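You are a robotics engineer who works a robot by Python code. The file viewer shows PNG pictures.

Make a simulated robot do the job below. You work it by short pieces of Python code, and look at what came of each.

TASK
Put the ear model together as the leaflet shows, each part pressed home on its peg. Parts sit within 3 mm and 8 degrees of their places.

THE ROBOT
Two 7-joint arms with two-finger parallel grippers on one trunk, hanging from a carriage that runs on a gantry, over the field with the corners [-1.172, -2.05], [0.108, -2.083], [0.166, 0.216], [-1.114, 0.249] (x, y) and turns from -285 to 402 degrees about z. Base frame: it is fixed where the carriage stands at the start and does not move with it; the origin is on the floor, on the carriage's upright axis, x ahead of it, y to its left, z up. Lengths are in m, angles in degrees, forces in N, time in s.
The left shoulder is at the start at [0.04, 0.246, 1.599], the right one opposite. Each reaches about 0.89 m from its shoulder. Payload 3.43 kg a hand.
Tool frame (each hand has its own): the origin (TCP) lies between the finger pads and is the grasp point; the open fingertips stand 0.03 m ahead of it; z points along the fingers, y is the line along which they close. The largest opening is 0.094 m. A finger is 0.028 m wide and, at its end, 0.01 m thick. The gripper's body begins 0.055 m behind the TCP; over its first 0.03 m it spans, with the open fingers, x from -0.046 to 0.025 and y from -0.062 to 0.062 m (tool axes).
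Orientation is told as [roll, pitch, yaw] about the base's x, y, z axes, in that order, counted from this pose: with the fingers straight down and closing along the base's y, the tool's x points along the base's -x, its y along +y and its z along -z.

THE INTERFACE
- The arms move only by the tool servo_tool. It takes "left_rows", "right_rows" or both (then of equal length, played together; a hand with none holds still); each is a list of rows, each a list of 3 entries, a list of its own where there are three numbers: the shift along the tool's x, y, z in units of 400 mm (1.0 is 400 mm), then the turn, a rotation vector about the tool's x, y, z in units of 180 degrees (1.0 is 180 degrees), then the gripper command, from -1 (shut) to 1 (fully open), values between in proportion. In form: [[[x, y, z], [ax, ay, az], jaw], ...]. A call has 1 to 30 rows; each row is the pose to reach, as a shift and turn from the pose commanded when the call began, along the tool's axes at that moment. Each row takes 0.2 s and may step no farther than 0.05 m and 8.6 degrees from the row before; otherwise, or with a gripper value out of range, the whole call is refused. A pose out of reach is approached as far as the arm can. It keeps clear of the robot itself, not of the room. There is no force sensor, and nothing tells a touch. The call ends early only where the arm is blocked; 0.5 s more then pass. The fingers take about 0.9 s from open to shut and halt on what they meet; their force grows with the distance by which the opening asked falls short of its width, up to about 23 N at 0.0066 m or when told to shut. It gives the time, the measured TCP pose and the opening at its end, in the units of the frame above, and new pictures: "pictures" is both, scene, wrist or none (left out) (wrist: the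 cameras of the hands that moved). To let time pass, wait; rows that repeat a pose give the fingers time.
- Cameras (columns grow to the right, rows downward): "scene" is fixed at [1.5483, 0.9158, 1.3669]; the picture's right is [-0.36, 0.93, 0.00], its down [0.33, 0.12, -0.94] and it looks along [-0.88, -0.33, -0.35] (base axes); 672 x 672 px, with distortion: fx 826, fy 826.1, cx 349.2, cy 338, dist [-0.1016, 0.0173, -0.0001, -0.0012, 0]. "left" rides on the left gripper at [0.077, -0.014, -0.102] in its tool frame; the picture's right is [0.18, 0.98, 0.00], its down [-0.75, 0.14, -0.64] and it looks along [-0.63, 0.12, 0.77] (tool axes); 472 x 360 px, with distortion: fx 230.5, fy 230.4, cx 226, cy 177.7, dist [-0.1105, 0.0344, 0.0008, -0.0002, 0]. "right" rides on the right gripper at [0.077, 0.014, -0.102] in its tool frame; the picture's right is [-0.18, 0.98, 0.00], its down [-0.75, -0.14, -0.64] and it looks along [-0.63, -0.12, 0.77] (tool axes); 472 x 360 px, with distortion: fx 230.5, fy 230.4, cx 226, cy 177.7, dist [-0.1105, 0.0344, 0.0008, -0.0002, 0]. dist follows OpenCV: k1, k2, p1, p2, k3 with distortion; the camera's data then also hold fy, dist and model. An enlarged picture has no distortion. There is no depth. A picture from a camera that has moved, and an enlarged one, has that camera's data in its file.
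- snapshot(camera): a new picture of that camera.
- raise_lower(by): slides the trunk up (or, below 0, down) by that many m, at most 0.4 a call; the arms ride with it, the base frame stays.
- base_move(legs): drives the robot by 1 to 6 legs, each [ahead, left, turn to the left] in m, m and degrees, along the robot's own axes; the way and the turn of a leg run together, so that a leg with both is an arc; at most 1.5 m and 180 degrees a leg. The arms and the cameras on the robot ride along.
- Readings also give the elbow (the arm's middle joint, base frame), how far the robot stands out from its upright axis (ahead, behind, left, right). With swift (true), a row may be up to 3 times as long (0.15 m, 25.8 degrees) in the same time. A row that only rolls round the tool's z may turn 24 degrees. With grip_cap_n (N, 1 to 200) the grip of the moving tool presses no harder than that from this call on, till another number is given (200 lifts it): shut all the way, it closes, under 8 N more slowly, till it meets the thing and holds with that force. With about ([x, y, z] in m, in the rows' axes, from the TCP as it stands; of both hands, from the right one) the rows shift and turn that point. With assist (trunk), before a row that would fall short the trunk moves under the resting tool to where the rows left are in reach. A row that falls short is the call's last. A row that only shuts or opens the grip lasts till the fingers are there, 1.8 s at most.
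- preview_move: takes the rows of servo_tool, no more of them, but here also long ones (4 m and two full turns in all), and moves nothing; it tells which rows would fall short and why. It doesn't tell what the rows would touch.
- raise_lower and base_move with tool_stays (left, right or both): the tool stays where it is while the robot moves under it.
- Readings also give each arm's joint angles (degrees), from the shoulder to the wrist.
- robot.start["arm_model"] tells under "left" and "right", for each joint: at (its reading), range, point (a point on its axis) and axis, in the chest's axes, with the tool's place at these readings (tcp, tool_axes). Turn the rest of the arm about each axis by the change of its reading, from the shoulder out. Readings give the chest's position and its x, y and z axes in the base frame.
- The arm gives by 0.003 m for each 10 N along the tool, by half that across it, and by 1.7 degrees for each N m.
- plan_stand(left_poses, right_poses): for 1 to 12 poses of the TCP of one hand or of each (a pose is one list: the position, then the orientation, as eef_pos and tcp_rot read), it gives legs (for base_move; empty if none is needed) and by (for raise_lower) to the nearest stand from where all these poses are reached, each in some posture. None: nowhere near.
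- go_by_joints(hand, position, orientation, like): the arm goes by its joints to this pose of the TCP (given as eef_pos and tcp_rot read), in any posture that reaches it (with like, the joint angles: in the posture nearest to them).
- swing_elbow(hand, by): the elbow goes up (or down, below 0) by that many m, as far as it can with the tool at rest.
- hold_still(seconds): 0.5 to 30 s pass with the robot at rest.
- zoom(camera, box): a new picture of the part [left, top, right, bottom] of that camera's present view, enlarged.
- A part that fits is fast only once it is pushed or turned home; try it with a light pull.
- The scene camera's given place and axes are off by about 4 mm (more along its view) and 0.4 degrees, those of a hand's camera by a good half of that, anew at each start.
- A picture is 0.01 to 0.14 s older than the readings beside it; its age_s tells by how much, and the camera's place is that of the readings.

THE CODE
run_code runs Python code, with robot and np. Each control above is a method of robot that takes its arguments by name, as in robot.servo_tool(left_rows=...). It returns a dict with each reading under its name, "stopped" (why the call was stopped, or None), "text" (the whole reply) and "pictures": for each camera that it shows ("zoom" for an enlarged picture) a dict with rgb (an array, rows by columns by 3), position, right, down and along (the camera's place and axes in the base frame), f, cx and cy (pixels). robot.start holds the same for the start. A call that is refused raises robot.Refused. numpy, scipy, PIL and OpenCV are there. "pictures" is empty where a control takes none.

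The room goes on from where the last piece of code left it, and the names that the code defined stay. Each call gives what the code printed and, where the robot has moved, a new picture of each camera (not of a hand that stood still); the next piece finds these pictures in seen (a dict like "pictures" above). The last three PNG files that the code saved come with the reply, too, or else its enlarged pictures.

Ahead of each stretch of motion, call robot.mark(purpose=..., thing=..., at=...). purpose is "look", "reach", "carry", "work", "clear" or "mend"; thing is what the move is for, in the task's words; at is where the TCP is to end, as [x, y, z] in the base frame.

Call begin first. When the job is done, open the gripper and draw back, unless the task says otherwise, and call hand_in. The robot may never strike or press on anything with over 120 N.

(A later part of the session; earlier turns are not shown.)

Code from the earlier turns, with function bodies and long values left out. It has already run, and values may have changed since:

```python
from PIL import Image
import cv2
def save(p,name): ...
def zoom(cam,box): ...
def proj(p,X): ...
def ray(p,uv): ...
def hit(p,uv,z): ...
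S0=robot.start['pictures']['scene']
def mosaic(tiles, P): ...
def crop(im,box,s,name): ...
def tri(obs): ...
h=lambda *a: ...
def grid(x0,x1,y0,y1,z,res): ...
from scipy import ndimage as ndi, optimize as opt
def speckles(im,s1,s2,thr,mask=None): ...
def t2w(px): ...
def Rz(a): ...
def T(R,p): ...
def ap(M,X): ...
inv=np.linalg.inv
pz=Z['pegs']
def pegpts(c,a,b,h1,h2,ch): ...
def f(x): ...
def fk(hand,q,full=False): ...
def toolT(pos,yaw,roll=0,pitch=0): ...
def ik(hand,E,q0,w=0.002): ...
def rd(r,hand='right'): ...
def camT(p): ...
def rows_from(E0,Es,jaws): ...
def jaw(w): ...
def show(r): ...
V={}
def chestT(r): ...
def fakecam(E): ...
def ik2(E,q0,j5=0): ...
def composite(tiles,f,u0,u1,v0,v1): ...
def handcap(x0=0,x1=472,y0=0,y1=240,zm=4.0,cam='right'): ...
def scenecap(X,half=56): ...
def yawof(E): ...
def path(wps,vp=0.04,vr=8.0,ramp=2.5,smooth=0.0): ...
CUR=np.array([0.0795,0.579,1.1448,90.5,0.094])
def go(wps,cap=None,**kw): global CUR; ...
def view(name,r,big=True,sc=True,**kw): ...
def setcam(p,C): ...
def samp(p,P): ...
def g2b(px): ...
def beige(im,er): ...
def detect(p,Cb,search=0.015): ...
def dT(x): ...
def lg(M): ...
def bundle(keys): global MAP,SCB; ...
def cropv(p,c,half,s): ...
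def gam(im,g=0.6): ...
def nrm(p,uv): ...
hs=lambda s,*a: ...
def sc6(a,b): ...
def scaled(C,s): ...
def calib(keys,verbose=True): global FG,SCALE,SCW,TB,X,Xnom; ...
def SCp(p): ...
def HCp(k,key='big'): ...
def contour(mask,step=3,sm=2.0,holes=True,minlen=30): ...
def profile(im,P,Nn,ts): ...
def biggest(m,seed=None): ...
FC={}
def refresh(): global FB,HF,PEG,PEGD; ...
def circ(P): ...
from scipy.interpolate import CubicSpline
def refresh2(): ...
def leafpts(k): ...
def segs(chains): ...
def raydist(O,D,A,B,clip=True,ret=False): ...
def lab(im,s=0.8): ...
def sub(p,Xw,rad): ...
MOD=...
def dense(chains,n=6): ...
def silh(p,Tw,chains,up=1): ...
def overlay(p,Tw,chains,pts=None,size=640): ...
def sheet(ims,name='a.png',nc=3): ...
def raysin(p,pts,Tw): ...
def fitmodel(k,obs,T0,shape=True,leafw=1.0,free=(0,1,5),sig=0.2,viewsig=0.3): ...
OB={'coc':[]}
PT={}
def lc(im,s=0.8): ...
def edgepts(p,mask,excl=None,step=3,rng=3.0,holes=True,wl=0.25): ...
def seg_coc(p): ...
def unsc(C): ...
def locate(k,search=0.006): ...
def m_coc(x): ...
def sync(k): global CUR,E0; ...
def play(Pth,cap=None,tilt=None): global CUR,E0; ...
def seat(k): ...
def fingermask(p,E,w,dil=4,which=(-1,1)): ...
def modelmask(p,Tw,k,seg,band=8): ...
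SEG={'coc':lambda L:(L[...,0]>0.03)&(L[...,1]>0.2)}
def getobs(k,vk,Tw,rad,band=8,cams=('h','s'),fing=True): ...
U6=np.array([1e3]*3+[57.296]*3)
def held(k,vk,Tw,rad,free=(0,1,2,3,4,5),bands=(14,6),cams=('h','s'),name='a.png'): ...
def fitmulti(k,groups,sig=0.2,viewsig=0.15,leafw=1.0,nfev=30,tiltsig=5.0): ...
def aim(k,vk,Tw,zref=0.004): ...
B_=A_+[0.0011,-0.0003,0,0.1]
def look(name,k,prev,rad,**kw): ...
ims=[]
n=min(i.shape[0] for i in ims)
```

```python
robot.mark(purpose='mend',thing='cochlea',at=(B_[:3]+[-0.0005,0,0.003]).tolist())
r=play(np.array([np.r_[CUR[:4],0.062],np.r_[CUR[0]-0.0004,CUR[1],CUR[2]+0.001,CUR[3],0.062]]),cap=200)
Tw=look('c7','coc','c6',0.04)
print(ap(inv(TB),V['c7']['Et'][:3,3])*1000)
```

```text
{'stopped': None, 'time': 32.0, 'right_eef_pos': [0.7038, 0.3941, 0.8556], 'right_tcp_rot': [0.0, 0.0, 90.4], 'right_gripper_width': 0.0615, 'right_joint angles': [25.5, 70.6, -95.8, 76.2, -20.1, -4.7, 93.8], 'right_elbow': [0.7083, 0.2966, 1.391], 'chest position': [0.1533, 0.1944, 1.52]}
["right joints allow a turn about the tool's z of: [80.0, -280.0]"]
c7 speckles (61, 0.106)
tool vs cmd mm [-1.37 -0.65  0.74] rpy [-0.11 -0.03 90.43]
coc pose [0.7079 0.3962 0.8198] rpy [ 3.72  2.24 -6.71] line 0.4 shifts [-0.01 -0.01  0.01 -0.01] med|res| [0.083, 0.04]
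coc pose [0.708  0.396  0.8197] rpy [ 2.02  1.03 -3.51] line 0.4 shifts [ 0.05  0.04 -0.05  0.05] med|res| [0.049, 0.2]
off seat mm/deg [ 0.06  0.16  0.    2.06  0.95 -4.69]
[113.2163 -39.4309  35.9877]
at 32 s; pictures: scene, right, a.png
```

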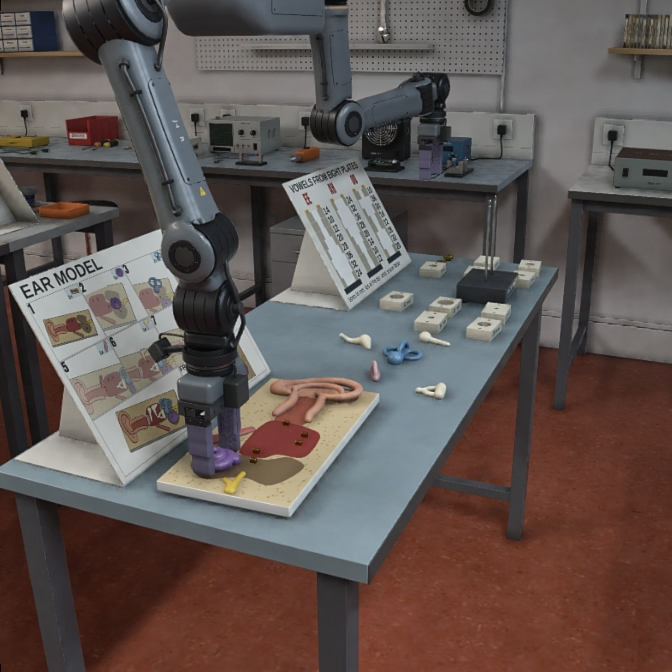

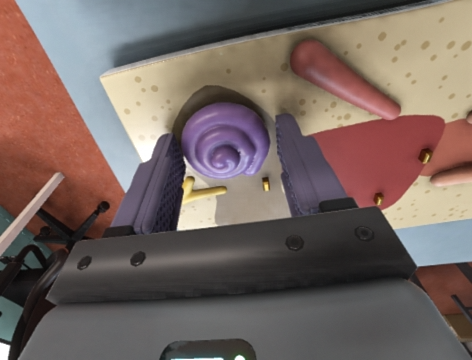

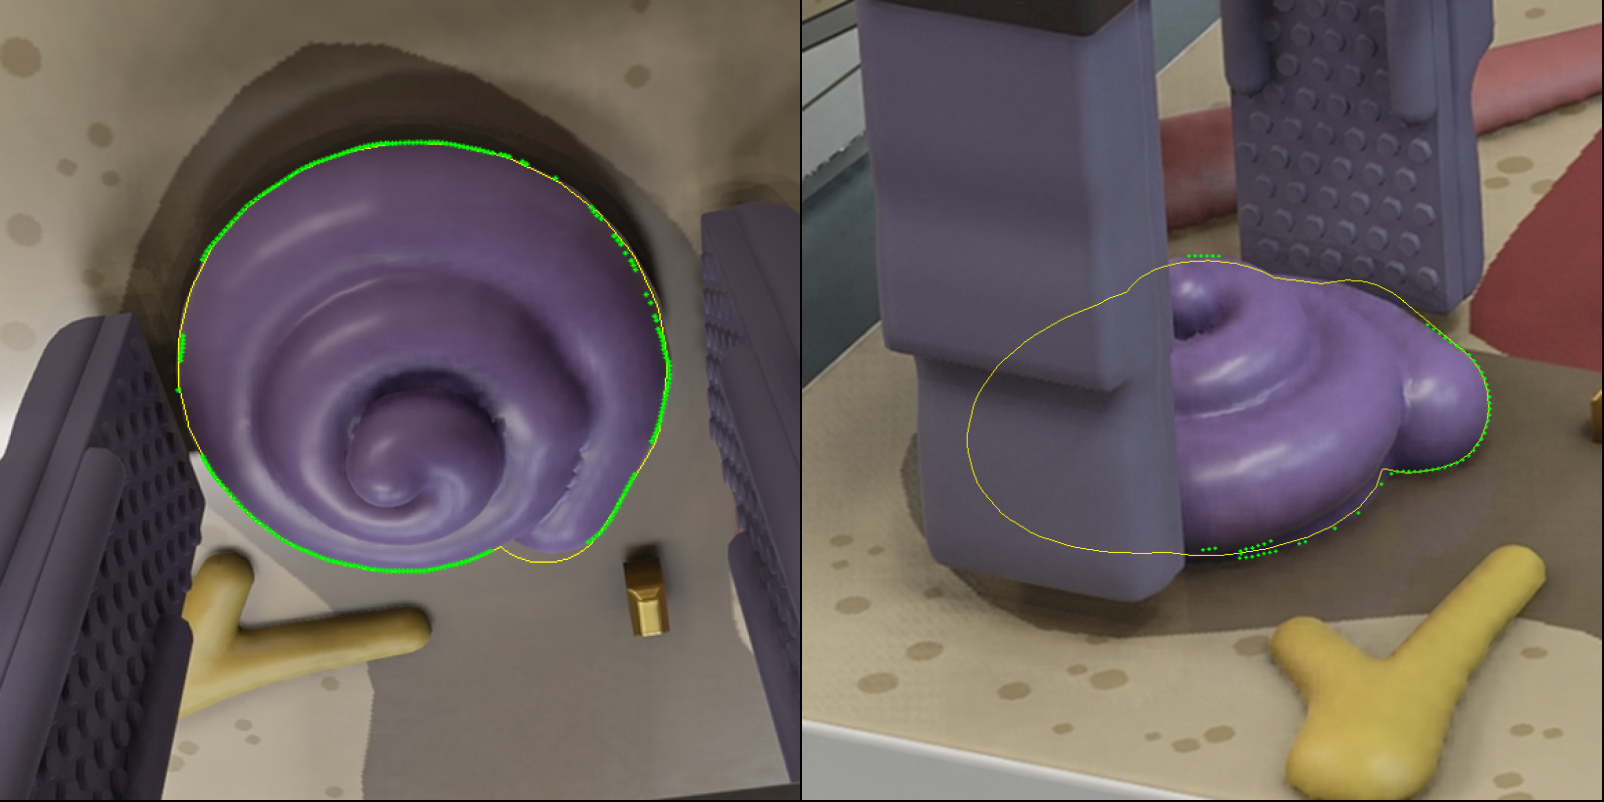

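```python
Tw=held('coc','c7',seat('coc'),0.04,bands=(8,6),name='b.png')
print('c5 no tilt'); T5=fitmodel('coc',V['c5']['obs'],seat('coc'),shape=False,free=(0,1,2,5),viewsig=0.15); print((lg(inv(seat('coc'))@T5)*U6).round(2))
print('c7 no tilt'); T7=fitmodel('coc',V['c7']['obs'],seat('coc'),shape=False,free=(0,1,2,5),viewsig=0.15); print((lg(inv(seat('coc'))@T7)*U6).round(2))
def vplane(c,half,res,p):
    a=np.arange(-half,half,res); X_,Y_=np.meshgrid(a,a); return np.asarray(c)+X_[...,None]*p['right']+Y_[...,None]*p['down']
Pq=vplane(ap(seat('coc'),[0.003,0.012,0.008]),0.028,0.00006,SCp(pz))
i5=samp(SCp(V['c5']['sc']),Pq); i7=samp(SCp(V['c7']['sc']),Pq)
d=np.stack([i5.mean(2),i7.mean(2),i7.mean(2)],-1).astype(np.uint8)
Image.fromarray(gam(np.hstack([i7,d]),0.7)).save('a.png')
```

```text
coc pose [0.7081 0.3961 0.8194] rpy [ 1.43 -0.08  0.24] line 0.4 shifts [ 0.05  0.04 -0.14  0.02] med|res| [0.041, 0.105]
coc pose [0.7081 0.3963 0.8192] rpy [1.88 0.17 0.43] line 0.4 shifts [ 0.04  0.03 -0.05  0.02] med|res| [0.046, 0.087]
off seat mm/deg [ 0.16  0.43 -0.48  1.88  0.16 -0.74]
c5 no tilt
coc pose [0.7082 0.3957 0.8202] rpy [0.   0.   0.19] line 0.4 shifts [ 0.01  0.01 -0.6  -0.29] med|res| [0.09, 0.104]
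[ 0.28 -0.18  0.52  0.    0.   -0.97]
c7 no tilt
coc pose [0.7081 0.3957 0.8198] rpy [0.   0.   0.23] line 0.4 shifts [ 0.01  0.01 -0.39 -0.07] med|res| [0.103, 0.123]
[ 0.12 -0.14  0.14  0.    0.   -0.93]
at 32 s; pictures: b.png, a.png
```

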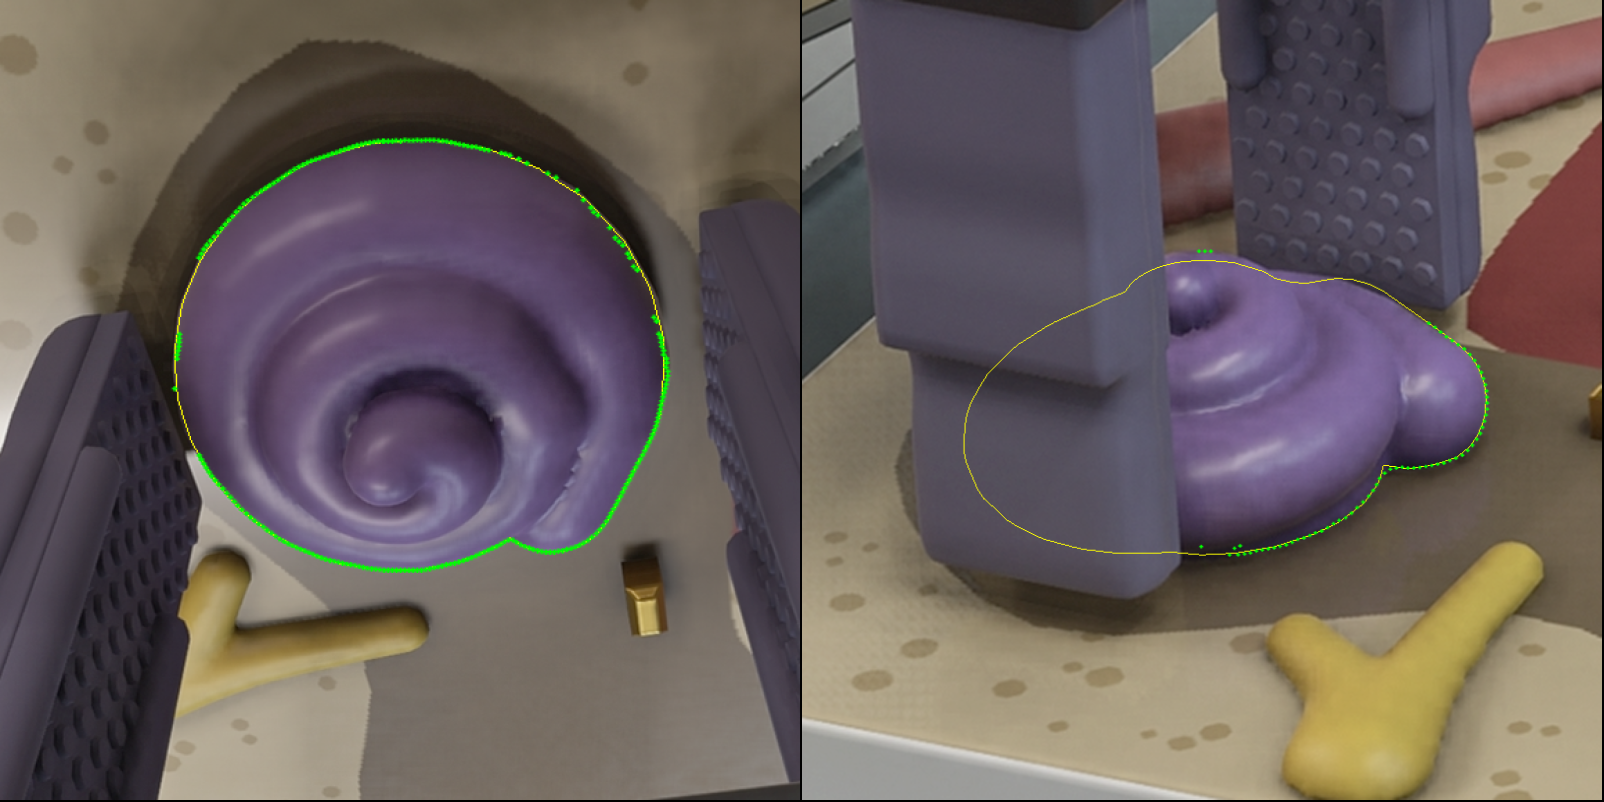

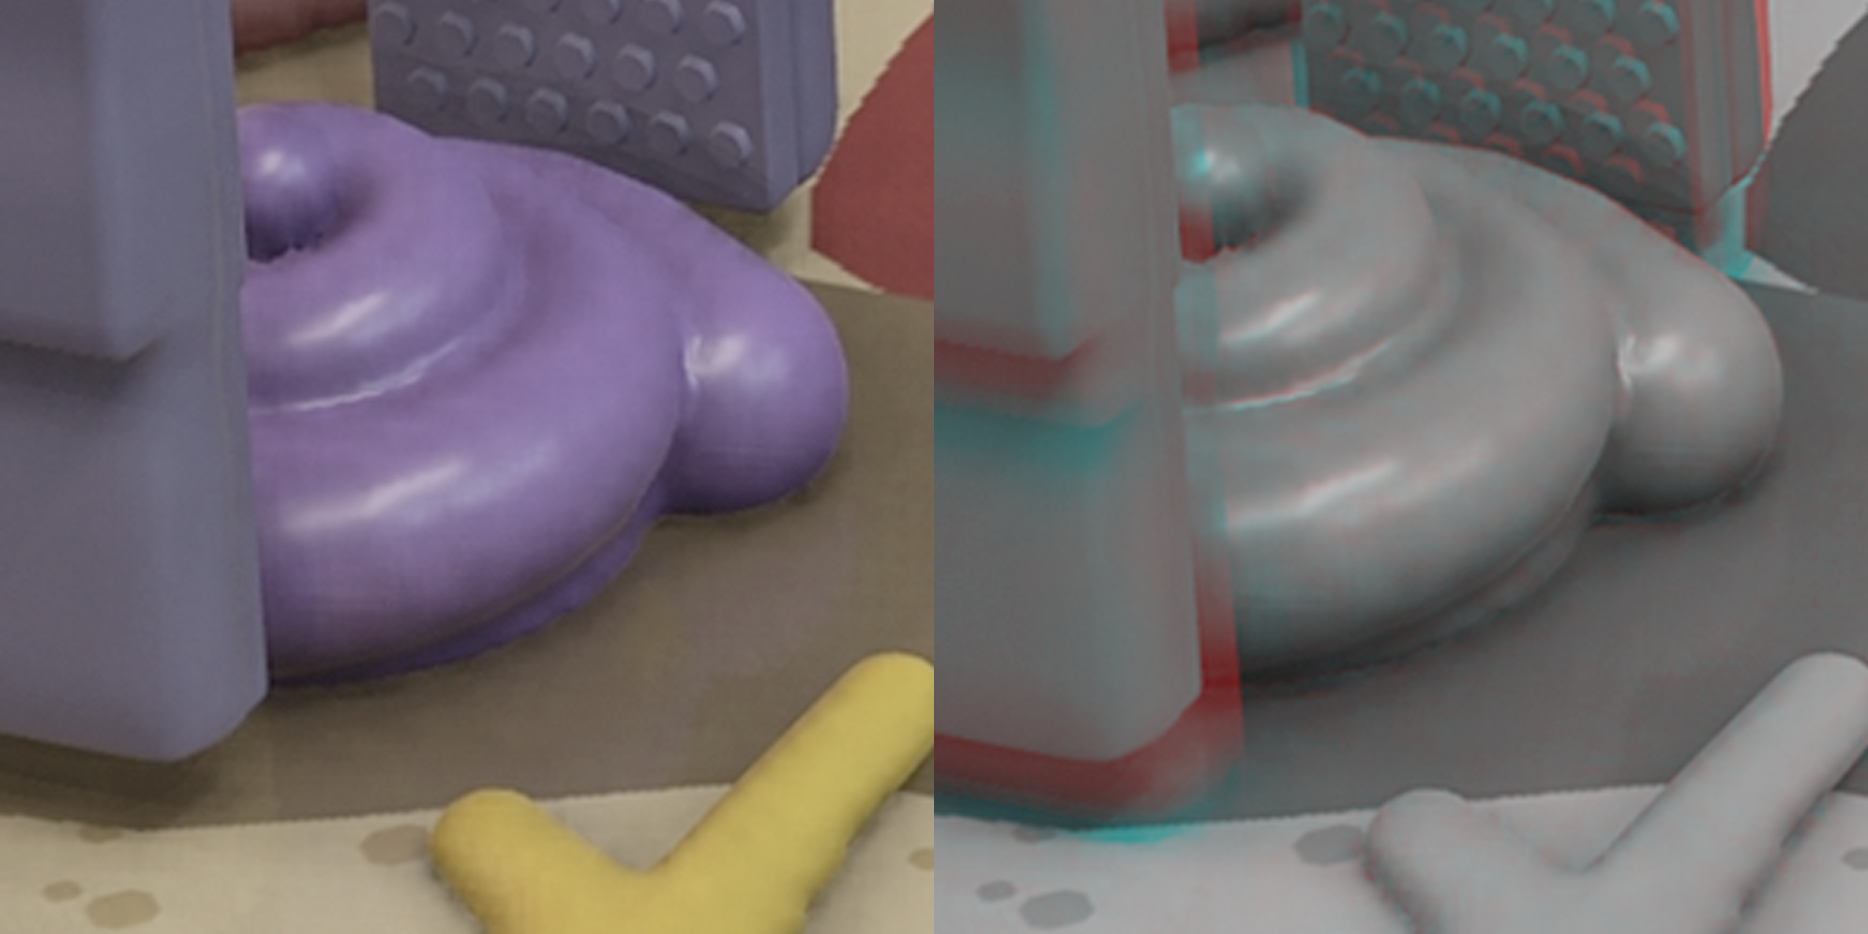

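```python
sync('c7'); C_=np.r_[ap(TB,[0.1145,-0.0384,0.033]),CUR[3]]
robot.mark(purpose='work',thing='cochlea',at=C_[:3].tolist())
r=play(np.array([np.r_[(C_[:2]),C_[2]+0.001,C_[3],0.062],np.r_[C_,0.062],np.r_[C_,0]]+[np.r_[C_[:2],C_[2]+dz/1000,C_[3],0] for dz in (-2.5,-5,-7.5,-8)]))
Tw=look('c8','coc',inv(toolT(C_[:3],C_[3]))@seat('coc'),0.04)
print(ap(inv(TB),V['c8']['Et'][:3,3])*1000)
```

```text
{'stopped': None, 'time': 34.2, 'right_eef_pos': [0.7056, 0.3957, 0.8501], 'right_tcp_rot': [0.4, -0.1, 90.7], 'right_gripper_width': 0.0558, 'right_joint angles': [25.1, 69.5, -95.6, 74.3, -19.8, -3.3, 93.2], 'right_elbow': [0.7045, 0.3019, 1.3859], 'chest position': [0.1535, 0.1945, 1.5202]}
["right joints allow a turn about the tool's z of: [90.0, -280.0]"]
c8 speckles (57, 0.11)
tool vs cmd mm [0.   0.99 5.64] rpy [ 0.51 -0.07 90.7 ]
coc pose [0.7081 0.3964 0.8193] rpy [2.09 0.42 0.25] line 0.4 shifts [ 0.04  0.03 -0.04  0.03] med|res| [0.052, 0.079]
coc pose [0.7082 0.3964 0.8193] rpy [2.17 0.2  0.63] line 0.4 shifts [ 0.04  0.03 -0.04  0.03] med|res| [0.043, 0.088]
off seat mm/deg [ 0.26  0.53 -0.38  2.18  0.19 -0.54]
[114.5402 -37.4296  30.6323]
at 34 s; pictures: scene, right, a.png
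```

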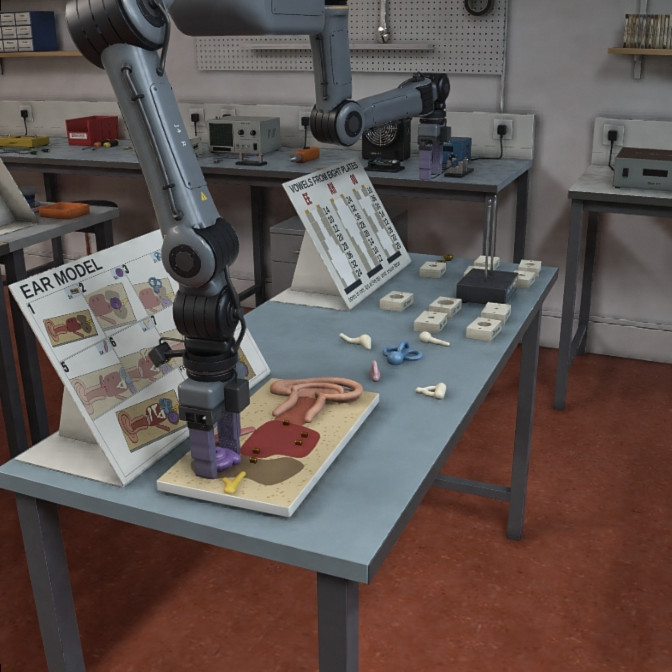

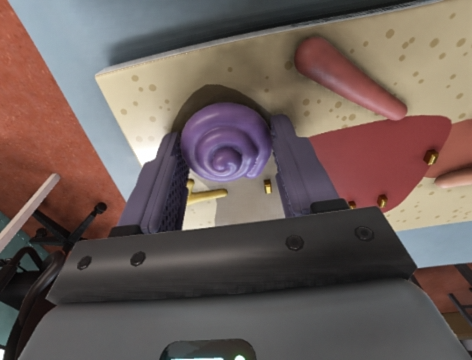

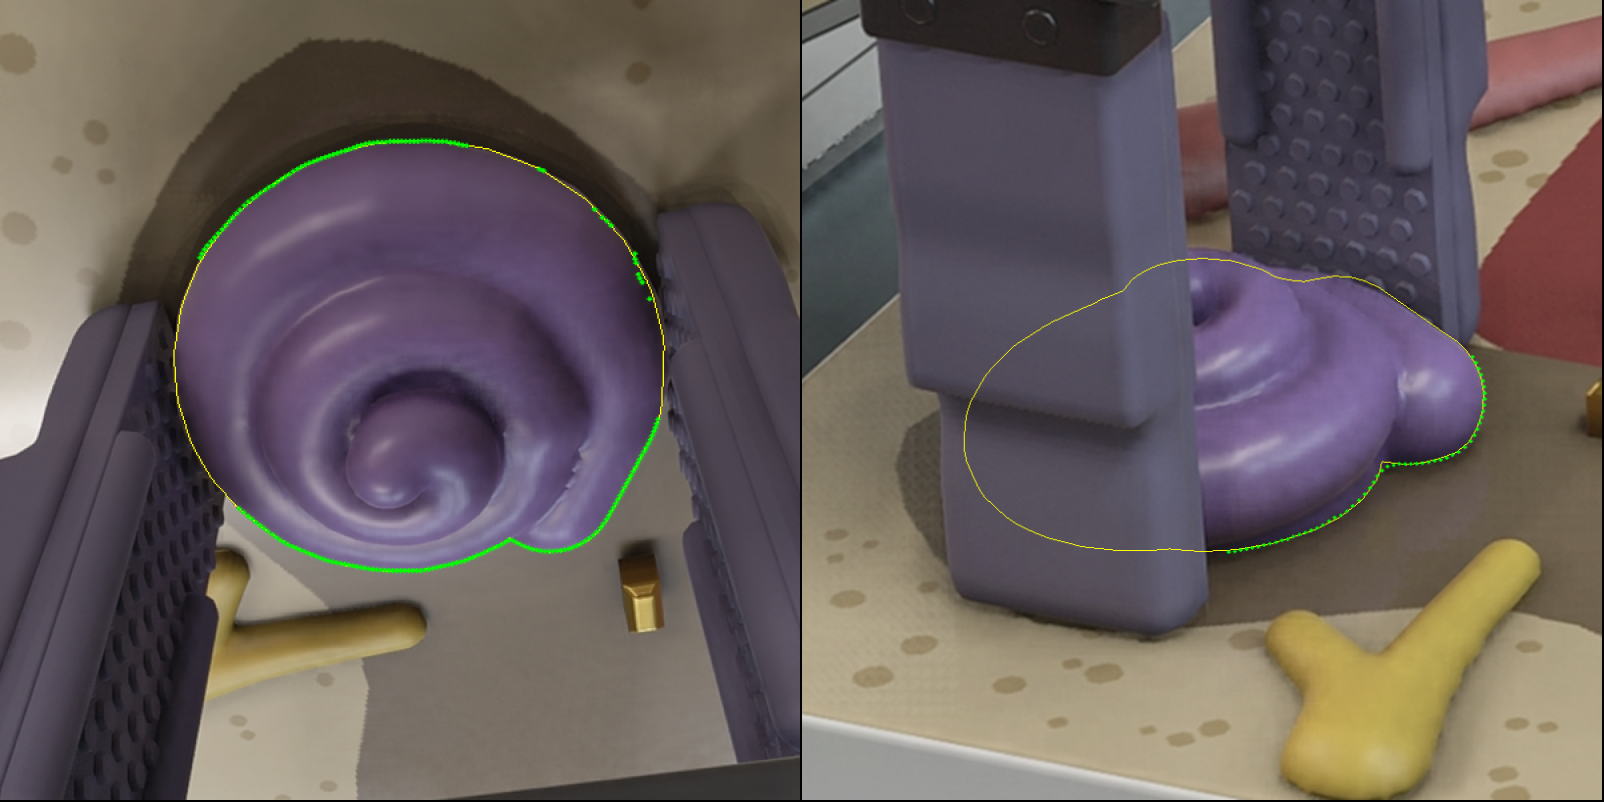

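```python
robot.mark(purpose='work',thing='cochlea',at=(C_[:3]+[0,0,0.0016]).tolist())
r=play(np.array([np.r_[C_[0],C_[1]+0.0003,C_[2]+dz/1000,C_[3],0] for dz in (-5,-3,-2.6,-2.6,-2.6,-2.4,-1.2,0.2,1.6)]),cap=1)
Tw=look('c9','coc',inv(toolT(CUR[:3],CUR[3]))@seat('coc')@T(np.eye(3),[0,0,0.0015]),0.04)
print(ap(inv(TB),V['c9']['Et'][:3,3])*1000)
```

```text
{'stopped': None, 'time': 36.6, 'right_eef_pos': [0.7044, 0.3961, 0.8547], 'right_tcp_rot': [0.2, 0.0, 90.8], 'right_gripper_width': 0.0567, 'right_joint angles': [25.3, 70.2, -95.4, 75.2, -20.2, -3.8, 93.1], 'right_elbow': [0.7042, 0.2964, 1.3898], 'chest position': [0.153, 0.1943, 1.5201]}
["right joints allow a turn about the tool's z of: [80.0, -280.0]"]
c9 speckles (59, 0.087)
tool vs cmd mm [-0.14  0.88 -0.61] rpy [ 0.24 -0.08 90.77]
coc pose [0.7081 0.3964 0.8195] rpy [1.77 0.52 0.59] line 0.4 shifts [ 0.06  0.05 -0.07  0.04] med|res| [0.047, 0.083]
coc pose [0.7081 0.3964 0.8194] rpy [2.07 0.41 0.66] line 0.4 shifts [ 0.05  0.04 -0.04  0.05] med|res| [0.048, 0.079]
off seat mm/deg [ 0.28  0.51 -0.38  2.07  0.4  -0.51]
[114.4395 -37.2578  33.9177]
at 37 s; pictures: scene, right, a.png
```

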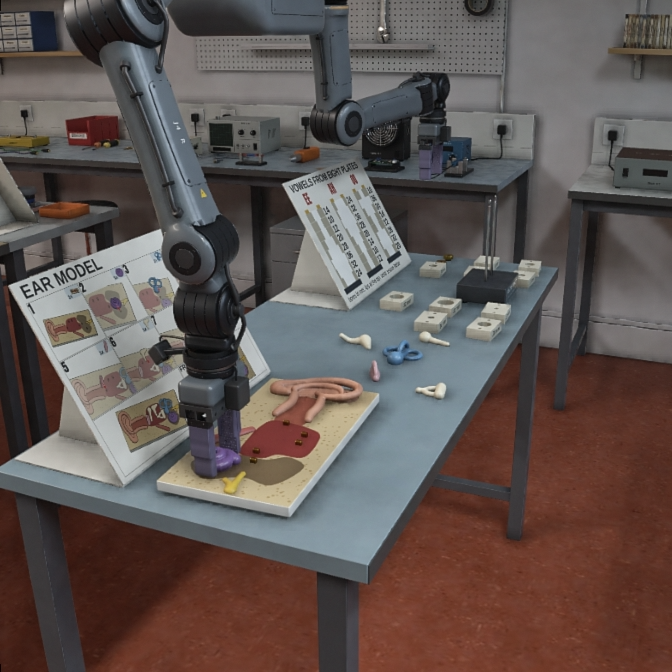

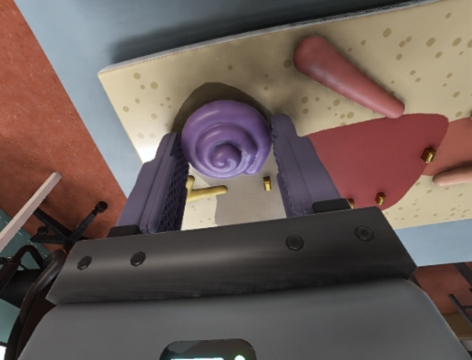

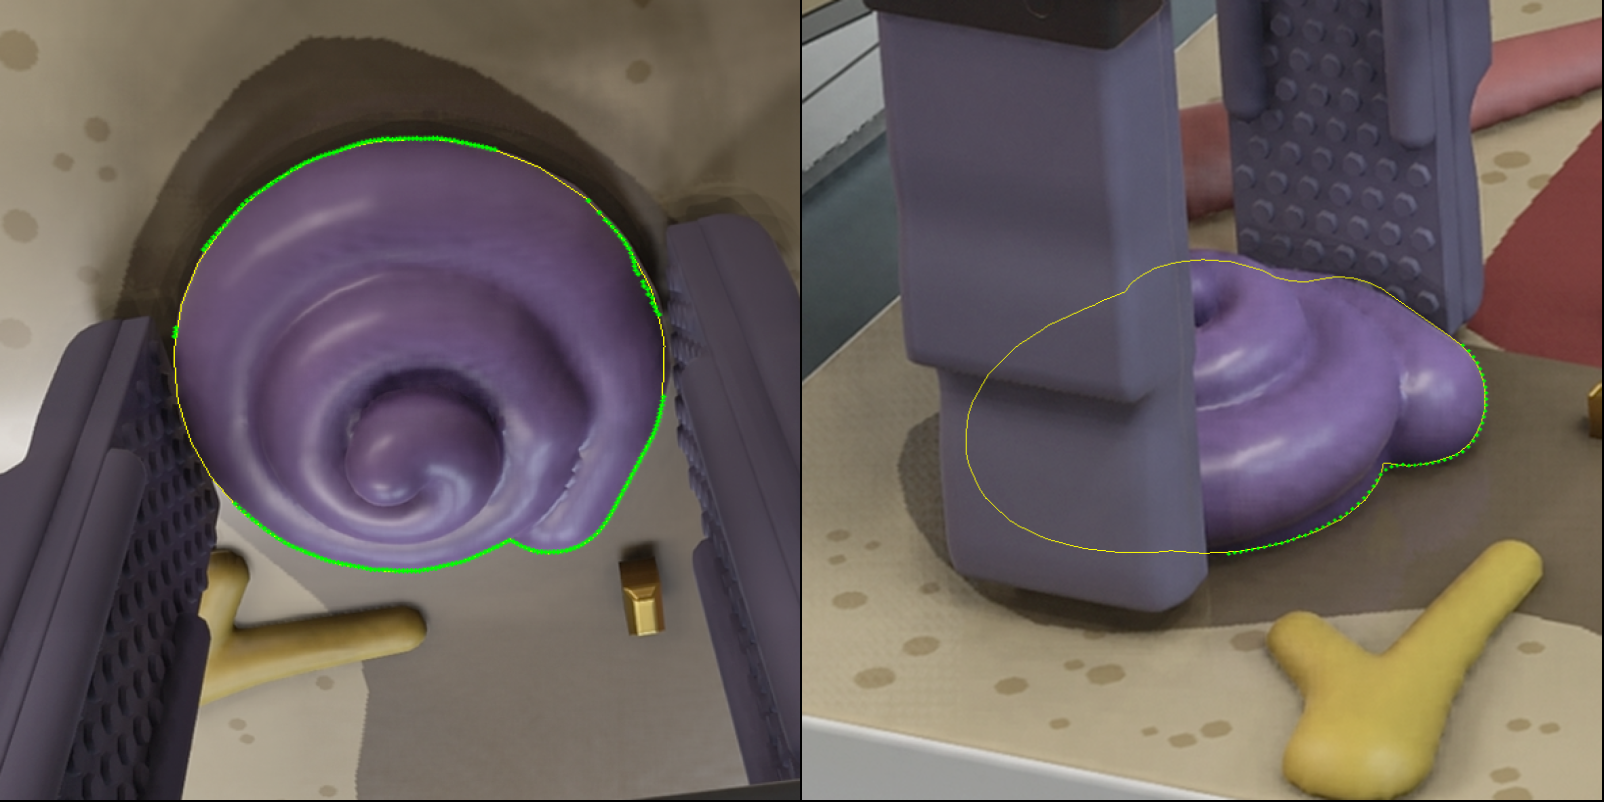

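```python
C0={'can':(0.215,0.495,0.81),'sta':(0.33,0.595,0.81),'drum':(0.30,0.482,0.812),'inc':(0.16,0.395,0.81),'mal':(0.105,0.535,0.81)}
def scw(Xw,half=56):
    u=proj(SCp(S0),Xw); return zoom('scene',[u[0]-half,u[1]-half,u[0]+half,u[1]+half])
ZS={k:scw(c,40) for k,c in C0.items()}
calib(['r0','r1','r2','c1','c2','c7','c9']); refresh2(); ZT=TB[2,3]-0.0199
ims=[overlay(sub(SCp(ZS[k]),C0[k],0.045),None,None,size=500) for k in C0]
p0=HCp('r0')
ims+=[overlay(sub(p0,C0[k],0.045),None,None,size=500) for k in ('can','sta','drum','mal')]
ims+=[overlay(sub(HCp(vk),C0['sta'],0.045),None,None,size=500) for vk in ('r1','r2')]
sheet(ims,nc=4)
```

```text
scale 1.0027187173286973 +- 0.0011579126233548208 board [0.5904 0.4318 0.8198] 1.1834786607822303 [0.2372 0.2457 0.3058 0.9121]
X [ 0.077   0.0136 -0.0979] [-0.6258 -2.5268  3.0363 -0.1211 -0.0201  0.0001] [0.255  0.2448 0.3326 0.5546 0.7829 0.8779] pad [0.0138 0.0478 0.03  ]
scene [-4.5961  0.7782 -2.6063  0.0297 -0.2761  0.1127]
r0 [0.0786 0.5784 1.1442] 90.47 read [-0.31 -1.3  -1.22  0.03  0.05 -0.03] cam [ 0.38  0.55  0.4  -0.02 -0.03  0.02] cmd [0.8969 0.625  0.6248]
r1 [0.4685 0.5391 1.0096] 50.18 read [ 1.25 -0.02  0.53 -0.15  0.03 -0.02] cam [-0.49 -0.17 -0.7   0.   -0.01 -0.07] cmd [1.5125 0.9307 0.3647]
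r2 [0.4689 0.5396 0.9304] 50.2 read [ 0.33  0.53  1.19 -0.1  -0.01 -0.  ] cam [-0.14  0.22  1.09 -0.11 -0.09 -0.01] cmd [ 1.0837  0.3877 -0.3861]
c1 [0.576  0.6198 0.8786] -124.35 read [ 0.25 -0.2  -0.61  0.11 -0.04 -0.05] cam [ 0.47  0.41 -1.46  0.05  0.04  0.03] cmd [-0.5114  1.1235 -0.5928]
c2 [0.7062 0.3973 0.8641] 91.37 read [ 0.35 -0.57 -0.16  0.09 -0.    0.07] cam [ 0.32  0.41  0.34  0.06  0.05 -0.01] cmd [-0.9072 -1.1597  1.2344]
c7 [0.7044 0.3947 0.8558] 90.45 read [ 0.63  0.6   0.18 -0.11 -0.    0.05] cam [-0.18 -0.37  0.66  0.01 -0.    0.06] cmd [ 1.391   0.4654 -0.8676]
c9 [0.7056 0.3969 0.8537] 90.78 read [ 0.82  1.25 -1.    0.05  0.04 -0.02] cam [-0.66 -0.31  0.17  0.03  0.05  0.  ] cmd [ 0.0479 -1.0264  0.5616]
cost 265.5336749571313 950
at 37 s; pictures: none, as the robot has not moved
```

View /workdir/runs/start0/a.png

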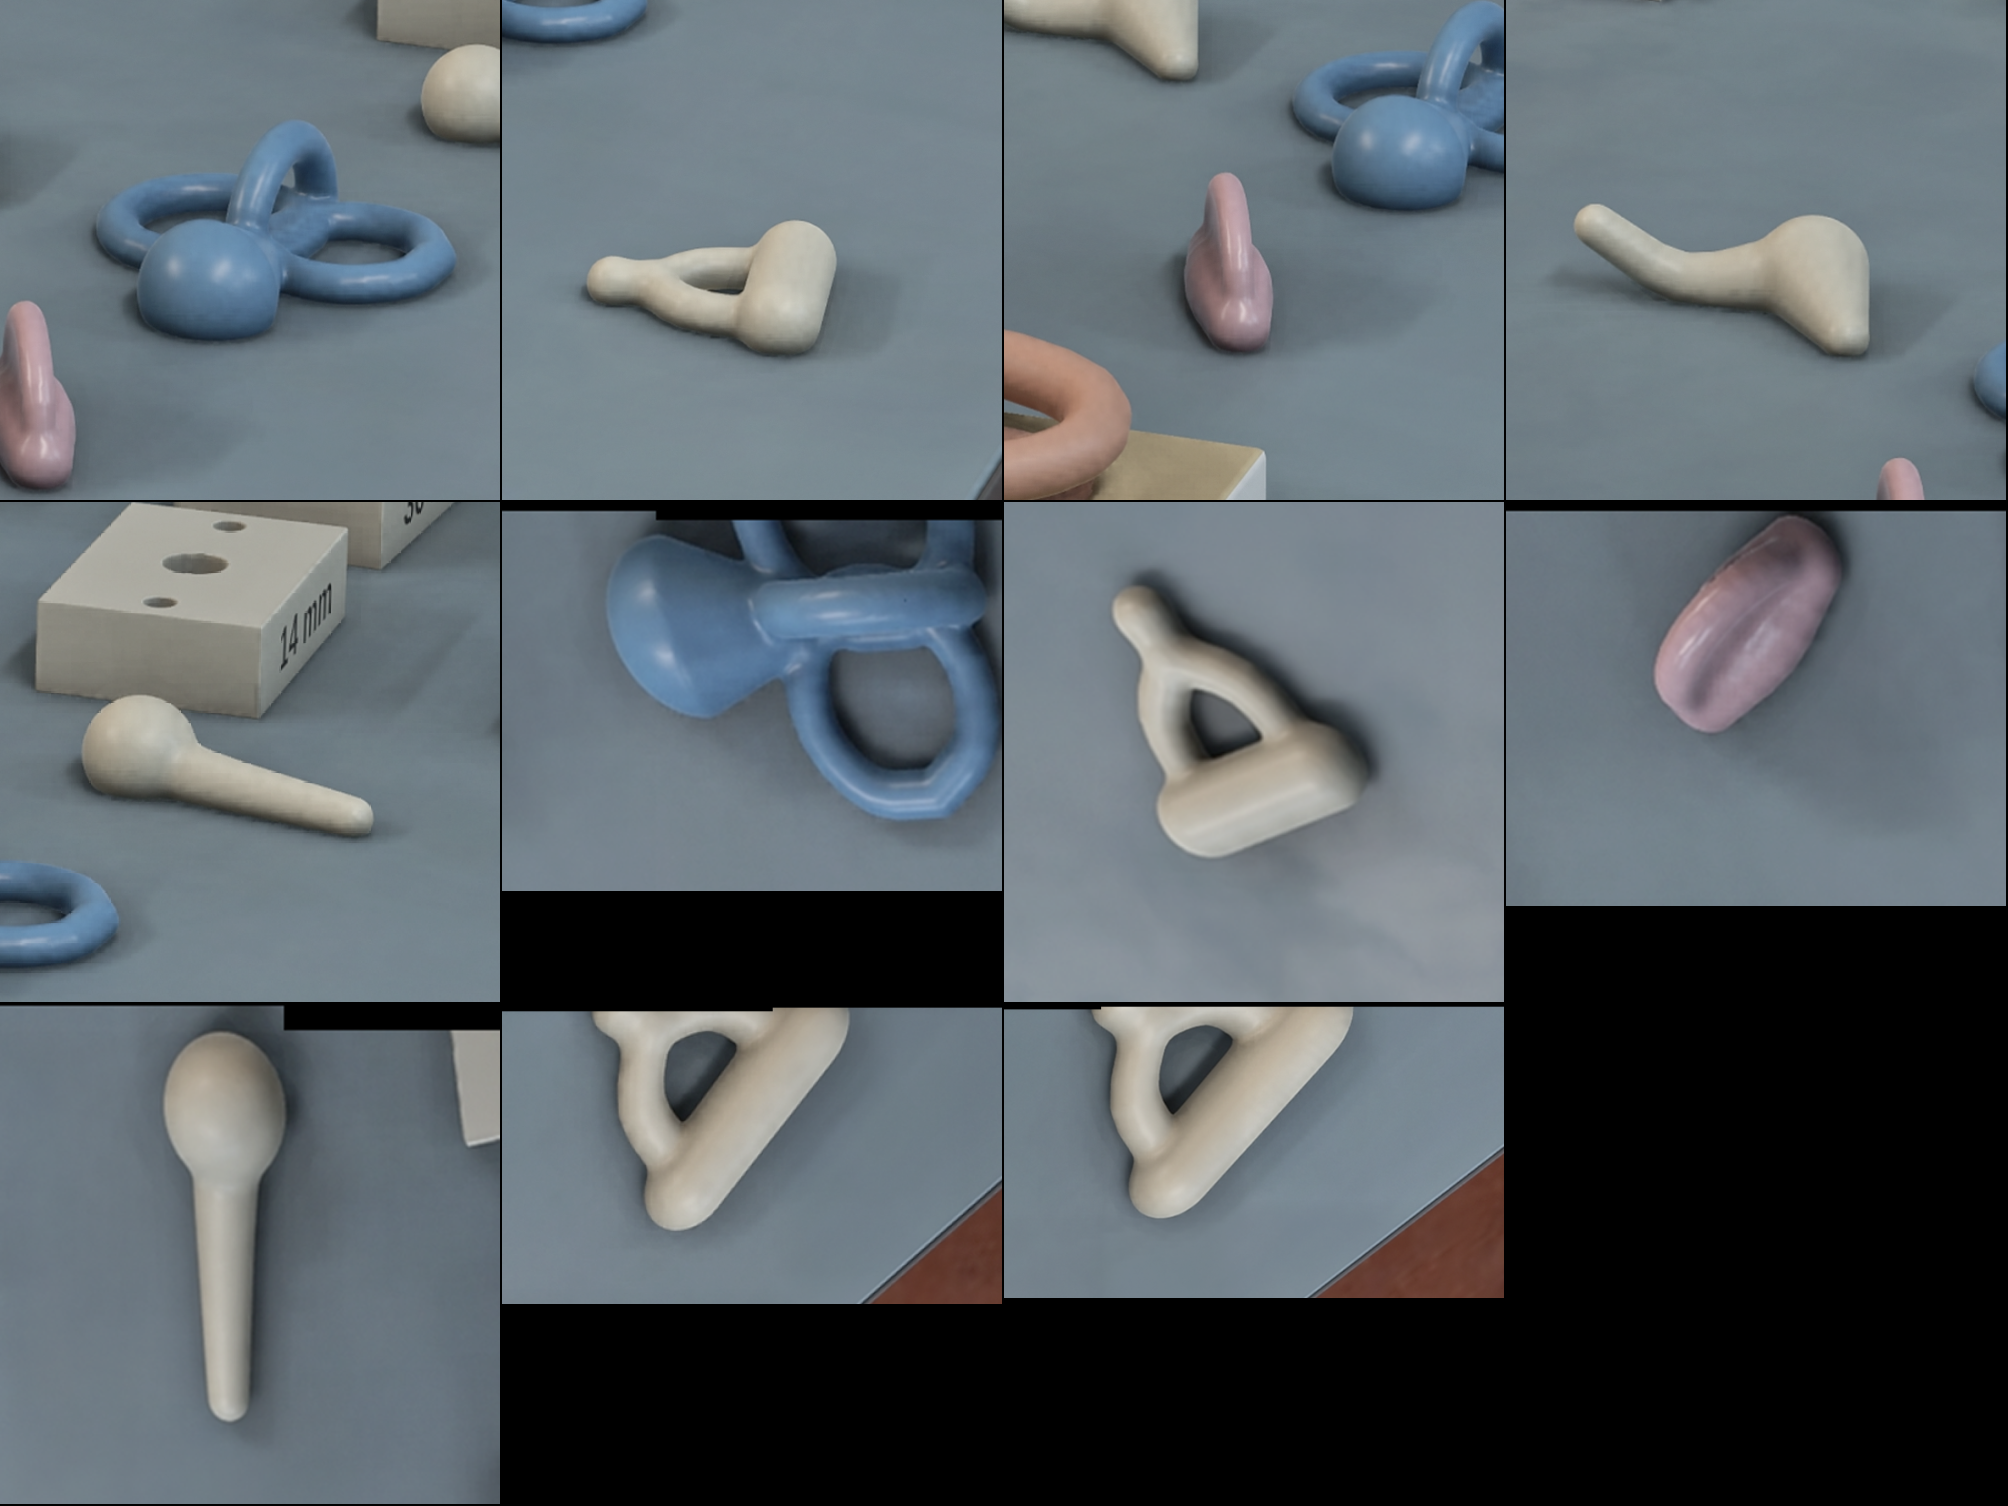

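```python
def ring(x,n=24):
    a=np.linspace(0,2*np.pi,n+1); R=x[2]+x[5]*np.cos(2*a)+x[6]*np.sin(2*a)+x[7]*np.cos(3*a)+x[8]*np.sin(3*a)
    return np.c_[x[0]+R*np.cos(a),x[1]+R*np.sin(a),0*a+x[3],0*a+x[4]]
def spl(K,n):
    K=np.asarray(K); return CubicSpline(np.arange(len(K)),K,bc_type='not-a-knot')(np.linspace(0,len(K)-1,n))
def m_can(x):
    a=np.linspace(-0.25,np.pi+0.25,15); c=x[34:41]  # cx,cy,ang,Rh,Rv,z,r
    arch=np.c_[c[0]+c[3]*np.cos(a)*np.cos(c[2]/20),c[1]+c[3]*np.cos(a)*np.sin(c[2]/20),c[5]+c[4]*np.sin(a),0*a+c[6]]
    return [x[:8].reshape(2,4),x[8:16].reshape(2,4),ring(x[16:25]),ring(x[25:34]),arch]
x0=np.r_[0,0,6,14.5, 5,17.5,5,6.5, 7,22,5,6.5, 14,48,5,6.5, -4.9,41.9,19.9,4.5,4.6,0,0,0,0, 25.4,32.1,17.6,4.5,4.6,0,0,0,0, 10.2,38,np.radians(73)*20,18,18,9,4.6]
MOD['can']=dict(f=m_can,x=x0.copy(),x0=x0,reg=lambda x:np.r_[x[:2]/0.3],c=[0.008,0.022,0.01],sx=2.0)
def m_sta(x):
    f1=np.array([[0,-x[0],x[1],x[2]],[0,x[0],x[1],x[2]]]); f2=np.array([[0,-x[3],x[4],x[5]],[0,x[3],x[4],x[5]]]); f3=(f1+f2)/2
    K=x[6:22].reshape(4,4); c=spl(K,9)
    return [f1,f2,f3,c,c*[1,-1,1,1],np.array([[x[22],0,x[23],x[24]],[x[25],0,x[26],x[27]]]),np.array([[x[25],0,x[26],x[28]],[x[25]-0.01,0,x[26],x[28]]])]
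x0=np.r_[15,6,8, 15,11,8, -4,12.5,5,4.5, -14,12,5,4.5, -22,8,5,4.5, -28,2,5,4.5, -28,5,5, -37,5,4.5,5.3]
cx2=lambda k:(FC[k]*2+0.5)-[1080,200]
def leaf_sta(): c=cx2('sta'); return leafpts('sta')[(c[:,0]>572)&(c[:,1]>400)]
def leaf_inc(): c=cx2('inc'); return leafpts('inc')[(c[:,1]<400)|((c[:,0]<556)&(c[:,1]<545))|((c[:,0]<528)&(c[:,1]<609))]
MOD['sta']=dict(f=m_sta,x=x0.copy(),x0=x0,reg=lambda x:np.r_[np.diff(x[6:22].reshape(4,4)[:,2:],axis=0).ravel()/0.3],c=[-0.014,0,0.008],sx=2.0,leaf=leaf_sta)
def m_inc(x):
    b=x[:4]; return [np.array([b,b+[0.01,0,0,0]]),x[4:12].reshape(2,4),spl(x[12:32].reshape(5,4),11)]
x0=np.r_[0,0,8,12, 1,0.5,8,11, 25,12.5,5,4.8, 0,-4,8,8.5, 1,-16,7,6.8, 2,-27,7,5.5, 3.5,-37,12,4.8, 4.5,-44,18,4.2]
MOD['inc']=dict(f=m_inc,x=x0.copy(),x0=x0,reg=lambda x:np.r_[x[:2]/0.4],c=[0.008,-0.015,0.01],sx=2.5,leaf=leaf_inc)
def m_mal(x):
    b=x[:4]; return [np.array([b,b+[0.01,0,0,0]]),x[4:16].reshape(3,4)]
x0=np.r_[0,0,8,11.8, -2,-11,7,6.8, -5.5,-30,5.5,5.3, -9,-48,4,4.2]
MOD['mal']=dict(f=m_mal,x=x0.copy(),x0=x0,reg=lambda x:np.r_[x[:2]/0.3],c=[-0.004,-0.02,0.008],sx=2.5)
def m_drum(x):
    an=x[0]/20; e=np.array([np.cos(an),np.sin(an)]); a=np.linspace(0,np.pi,17)
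    mk=lambda s,z,r:np.c_[s*e[0],s*e[1],z+0*s,r+0*s]
    s=np.array([-1,-.7,-.35,0,.35,.7,1]); base=mk(s*x[1],x[2]+x[3]*(1-s*s),x[4]+x[5]*(1-s*s))
    rim=mk(x[6]*np.cos(a),x[7]+x[8]*np.sin(a),x[9])
    return [base,rim]+[mk(x[6]*k*np.cos(a[::2]),x[7]+x[8]*k*np.sin(a[::2]),2.5) for k in (0.75,0.5,0.25)]
x0=np.r_[np.radians(78.3)*20,19.5,5,1,6,2.8, 20,8,17,3.8]
MOD['drum']=dict(f=m_drum,x=x0.copy(),x0=x0,reg=lambda x:np.zeros(1),c=[0,0,0.012],sx=3.0)
SEG.update(can=lambda L:(L[...,1]-L[...,0]>0.42)&(L[...,1]>0.15),drum=lambda L:(L[...,0]>0.03)&(L[...,1]>-0.12))
for k in ('sta','inc','mal'): SEG[k]=lambda L:(L[...,0]-L[...,1]>0.0)&(L[...,0]<0.22)&(L[...,1]>-0.36)
def tabobs(k,p,c,rad,excl=None):
    q=sub(p,c,rad); m=biggest(ndi.binary_opening(SEG[k](lc(q['rgb']))&(q['rgb'].max(2)>0),iterations=2),proj(q,c))
    hol=ndi.binary_fill_holes(m)&~m; l,n=ndi.label(hol)
    for j in range(1,n+1):
        if (l==j).sum()<60 or k not in('can','sta'): m|=l==j
    return q,edgepts(q,m,excl(q) if excl else None,step=3)
INIT={'can':(0.226,0.493,112),'sta':(0.331,0.606,98),'drum':(0.297,0.484,-55),'inc':(0.152,0.408,0),'mal':(0.103,0.514,178)}
SRC={'can':['s','r0'],'sta':['s','r0','r1','r2'],'drum':['s','r0'],'inc':['s'],'mal':['s','r0']}
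ims=[]
for k in INIT:
    x,y,a=INIT[k]; T0=T(Rz(np.radians(a)),[x,y,ZT]); c=ap(T0,MOD[k]['c'])
    OB[k]=[tabobs(k,SCp(ZS[k]) if s=='s' else HCp(s),c,0.048) for s in SRC[k]]
    PT[k]=fitmodel(k,OB[k],T0,shape=False,sig=1.5)
    PT[k]=fitmulti(k,[(OB[k],PT[k],(0,1,5))],nfev=25,viewsig=0.3)[0]; print(MOD[k]['x'].round(1))
    ims+=[overlay(p,PT[k],MOD[k]['f'](MOD[k]['x']),pts,500) for p,pts in OB[k]]
sheet(ims,'d.png',nc=4)
```

```text
can pose [0.2283 0.4908 0.7999] rpy [  0.     0.   101.31] line 0.4 shifts [-0.01 -1.76 -0.03  0.03] med|res| [0.475, 0.418]
can cost 2125.7 line 0.78 med [0.42, 0.544, 0.143]
   [0.2287 0.4903 0.7999] [  0.    0.  100.7] [-0.56  0.64  0.13 -0.  ]
[-0.2 -1.  -0.8 14.2  5.  17.2 -0.8  7.2  8.8 21.7  5.2  3.6 15.1 47.7  5.9  6.  -5.2 41.9 19.7  1.8  4.4 -0.2  0.1 -0.2 -0.1 25.3 31.8 17.5  2.   4.4 -0.5
  0.3 -0.  -0.2 10.3 39.7 25.6 17.1 18.1  4.7  4.4]
sta pose [0.3357 0.6028 0.7999] rpy [ 0.    0.   98.74] line 0.4 shifts [-0.66 -1.04 -0.09 -0.02  0.09  0.06  0.33  0.15] med|res| [0.411, 0.474, 0.514, 0.501]
sta cost 228.2 line 0.84 med [0.056, 0.085, 0.037, 0.03, 0.083]
   [0.3354 0.6038 0.7999] [ 0.    0.   98.77] [ 0.01  0.52  1.24  0.   -0.05 -0.03 -0.05 -0.09]
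[ 14.8   4.4   8.6  14.6   7.5   5.8  -4.8  13.    2.7   5.  -14.2  11.5   2.8   4.6 -20.9   8.4   2.7   4.6 -27.3  -0.3   2.6   4.7 -27.9   2.6   5.8 -35.8
   2.9   4.    5.5]
drum pose [0.3026 0.4772 0.7999] rpy [  0.     0.   -53.39] line 0.4 shifts [ 0.02 -0.17 -0.04  0.01] med|res| [0.43, 0.151]
drum cost 97.7 line 0.94 med [0.065, 0.097, 0.155]
   [0.303  0.477  0.7999] [  0.     0.   -52.97] [-0.43  0.53  0.16  0.01]
[27.3 19.8  3.7  0.2  6.2  2.7 19.2  7.1 17.3  3.3]
inc pose [0.1642 0.4085 0.7999] rpy [0.   0.   9.57] line 0.4 shifts [-0. -0.] med|res| [0.24]
inc cost 67.7 line 0.42 med [0.062, 0.074]
   [0.1631 0.4088 0.7999] [0.   0.   7.72] [-0.  0.]
[  0.1  -0.3   8.4  11.7   0.5   0.2   7.6  11.3  24.1  11.7   4.8   4.9   0.4  -4.2   8.    9.1   0.9 -16.3   6.    6.3   1.6 -27.8   5.7   5.1   2.8 -36.3
   9.9   4.6   5.  -45.1  16.8   4.4]
mal pose [0.1051 0.5104 0.7999] rpy [  0.     0.   177.47] line 0.4 shifts [ 0.05  9.4  -0.01 -0.05] med|res| [5.402, 0.205]
mal cost 4053.3 line 0.95 med [2.238, 0.33, 0.157]
   [0.1028 0.5085 0.7999] [  0.     0.   176.83] [ 8.25  1.91  0.03 -3.2 ]
[ -0.1   0.   28.9  12.   -2.9  -8.5   2.6   7.8  -8.  -58.4  68.1   1.2  -9.1 -43.9  -4.6   6.2]
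at 37 s; pictures: none, as the robot has not moved
```

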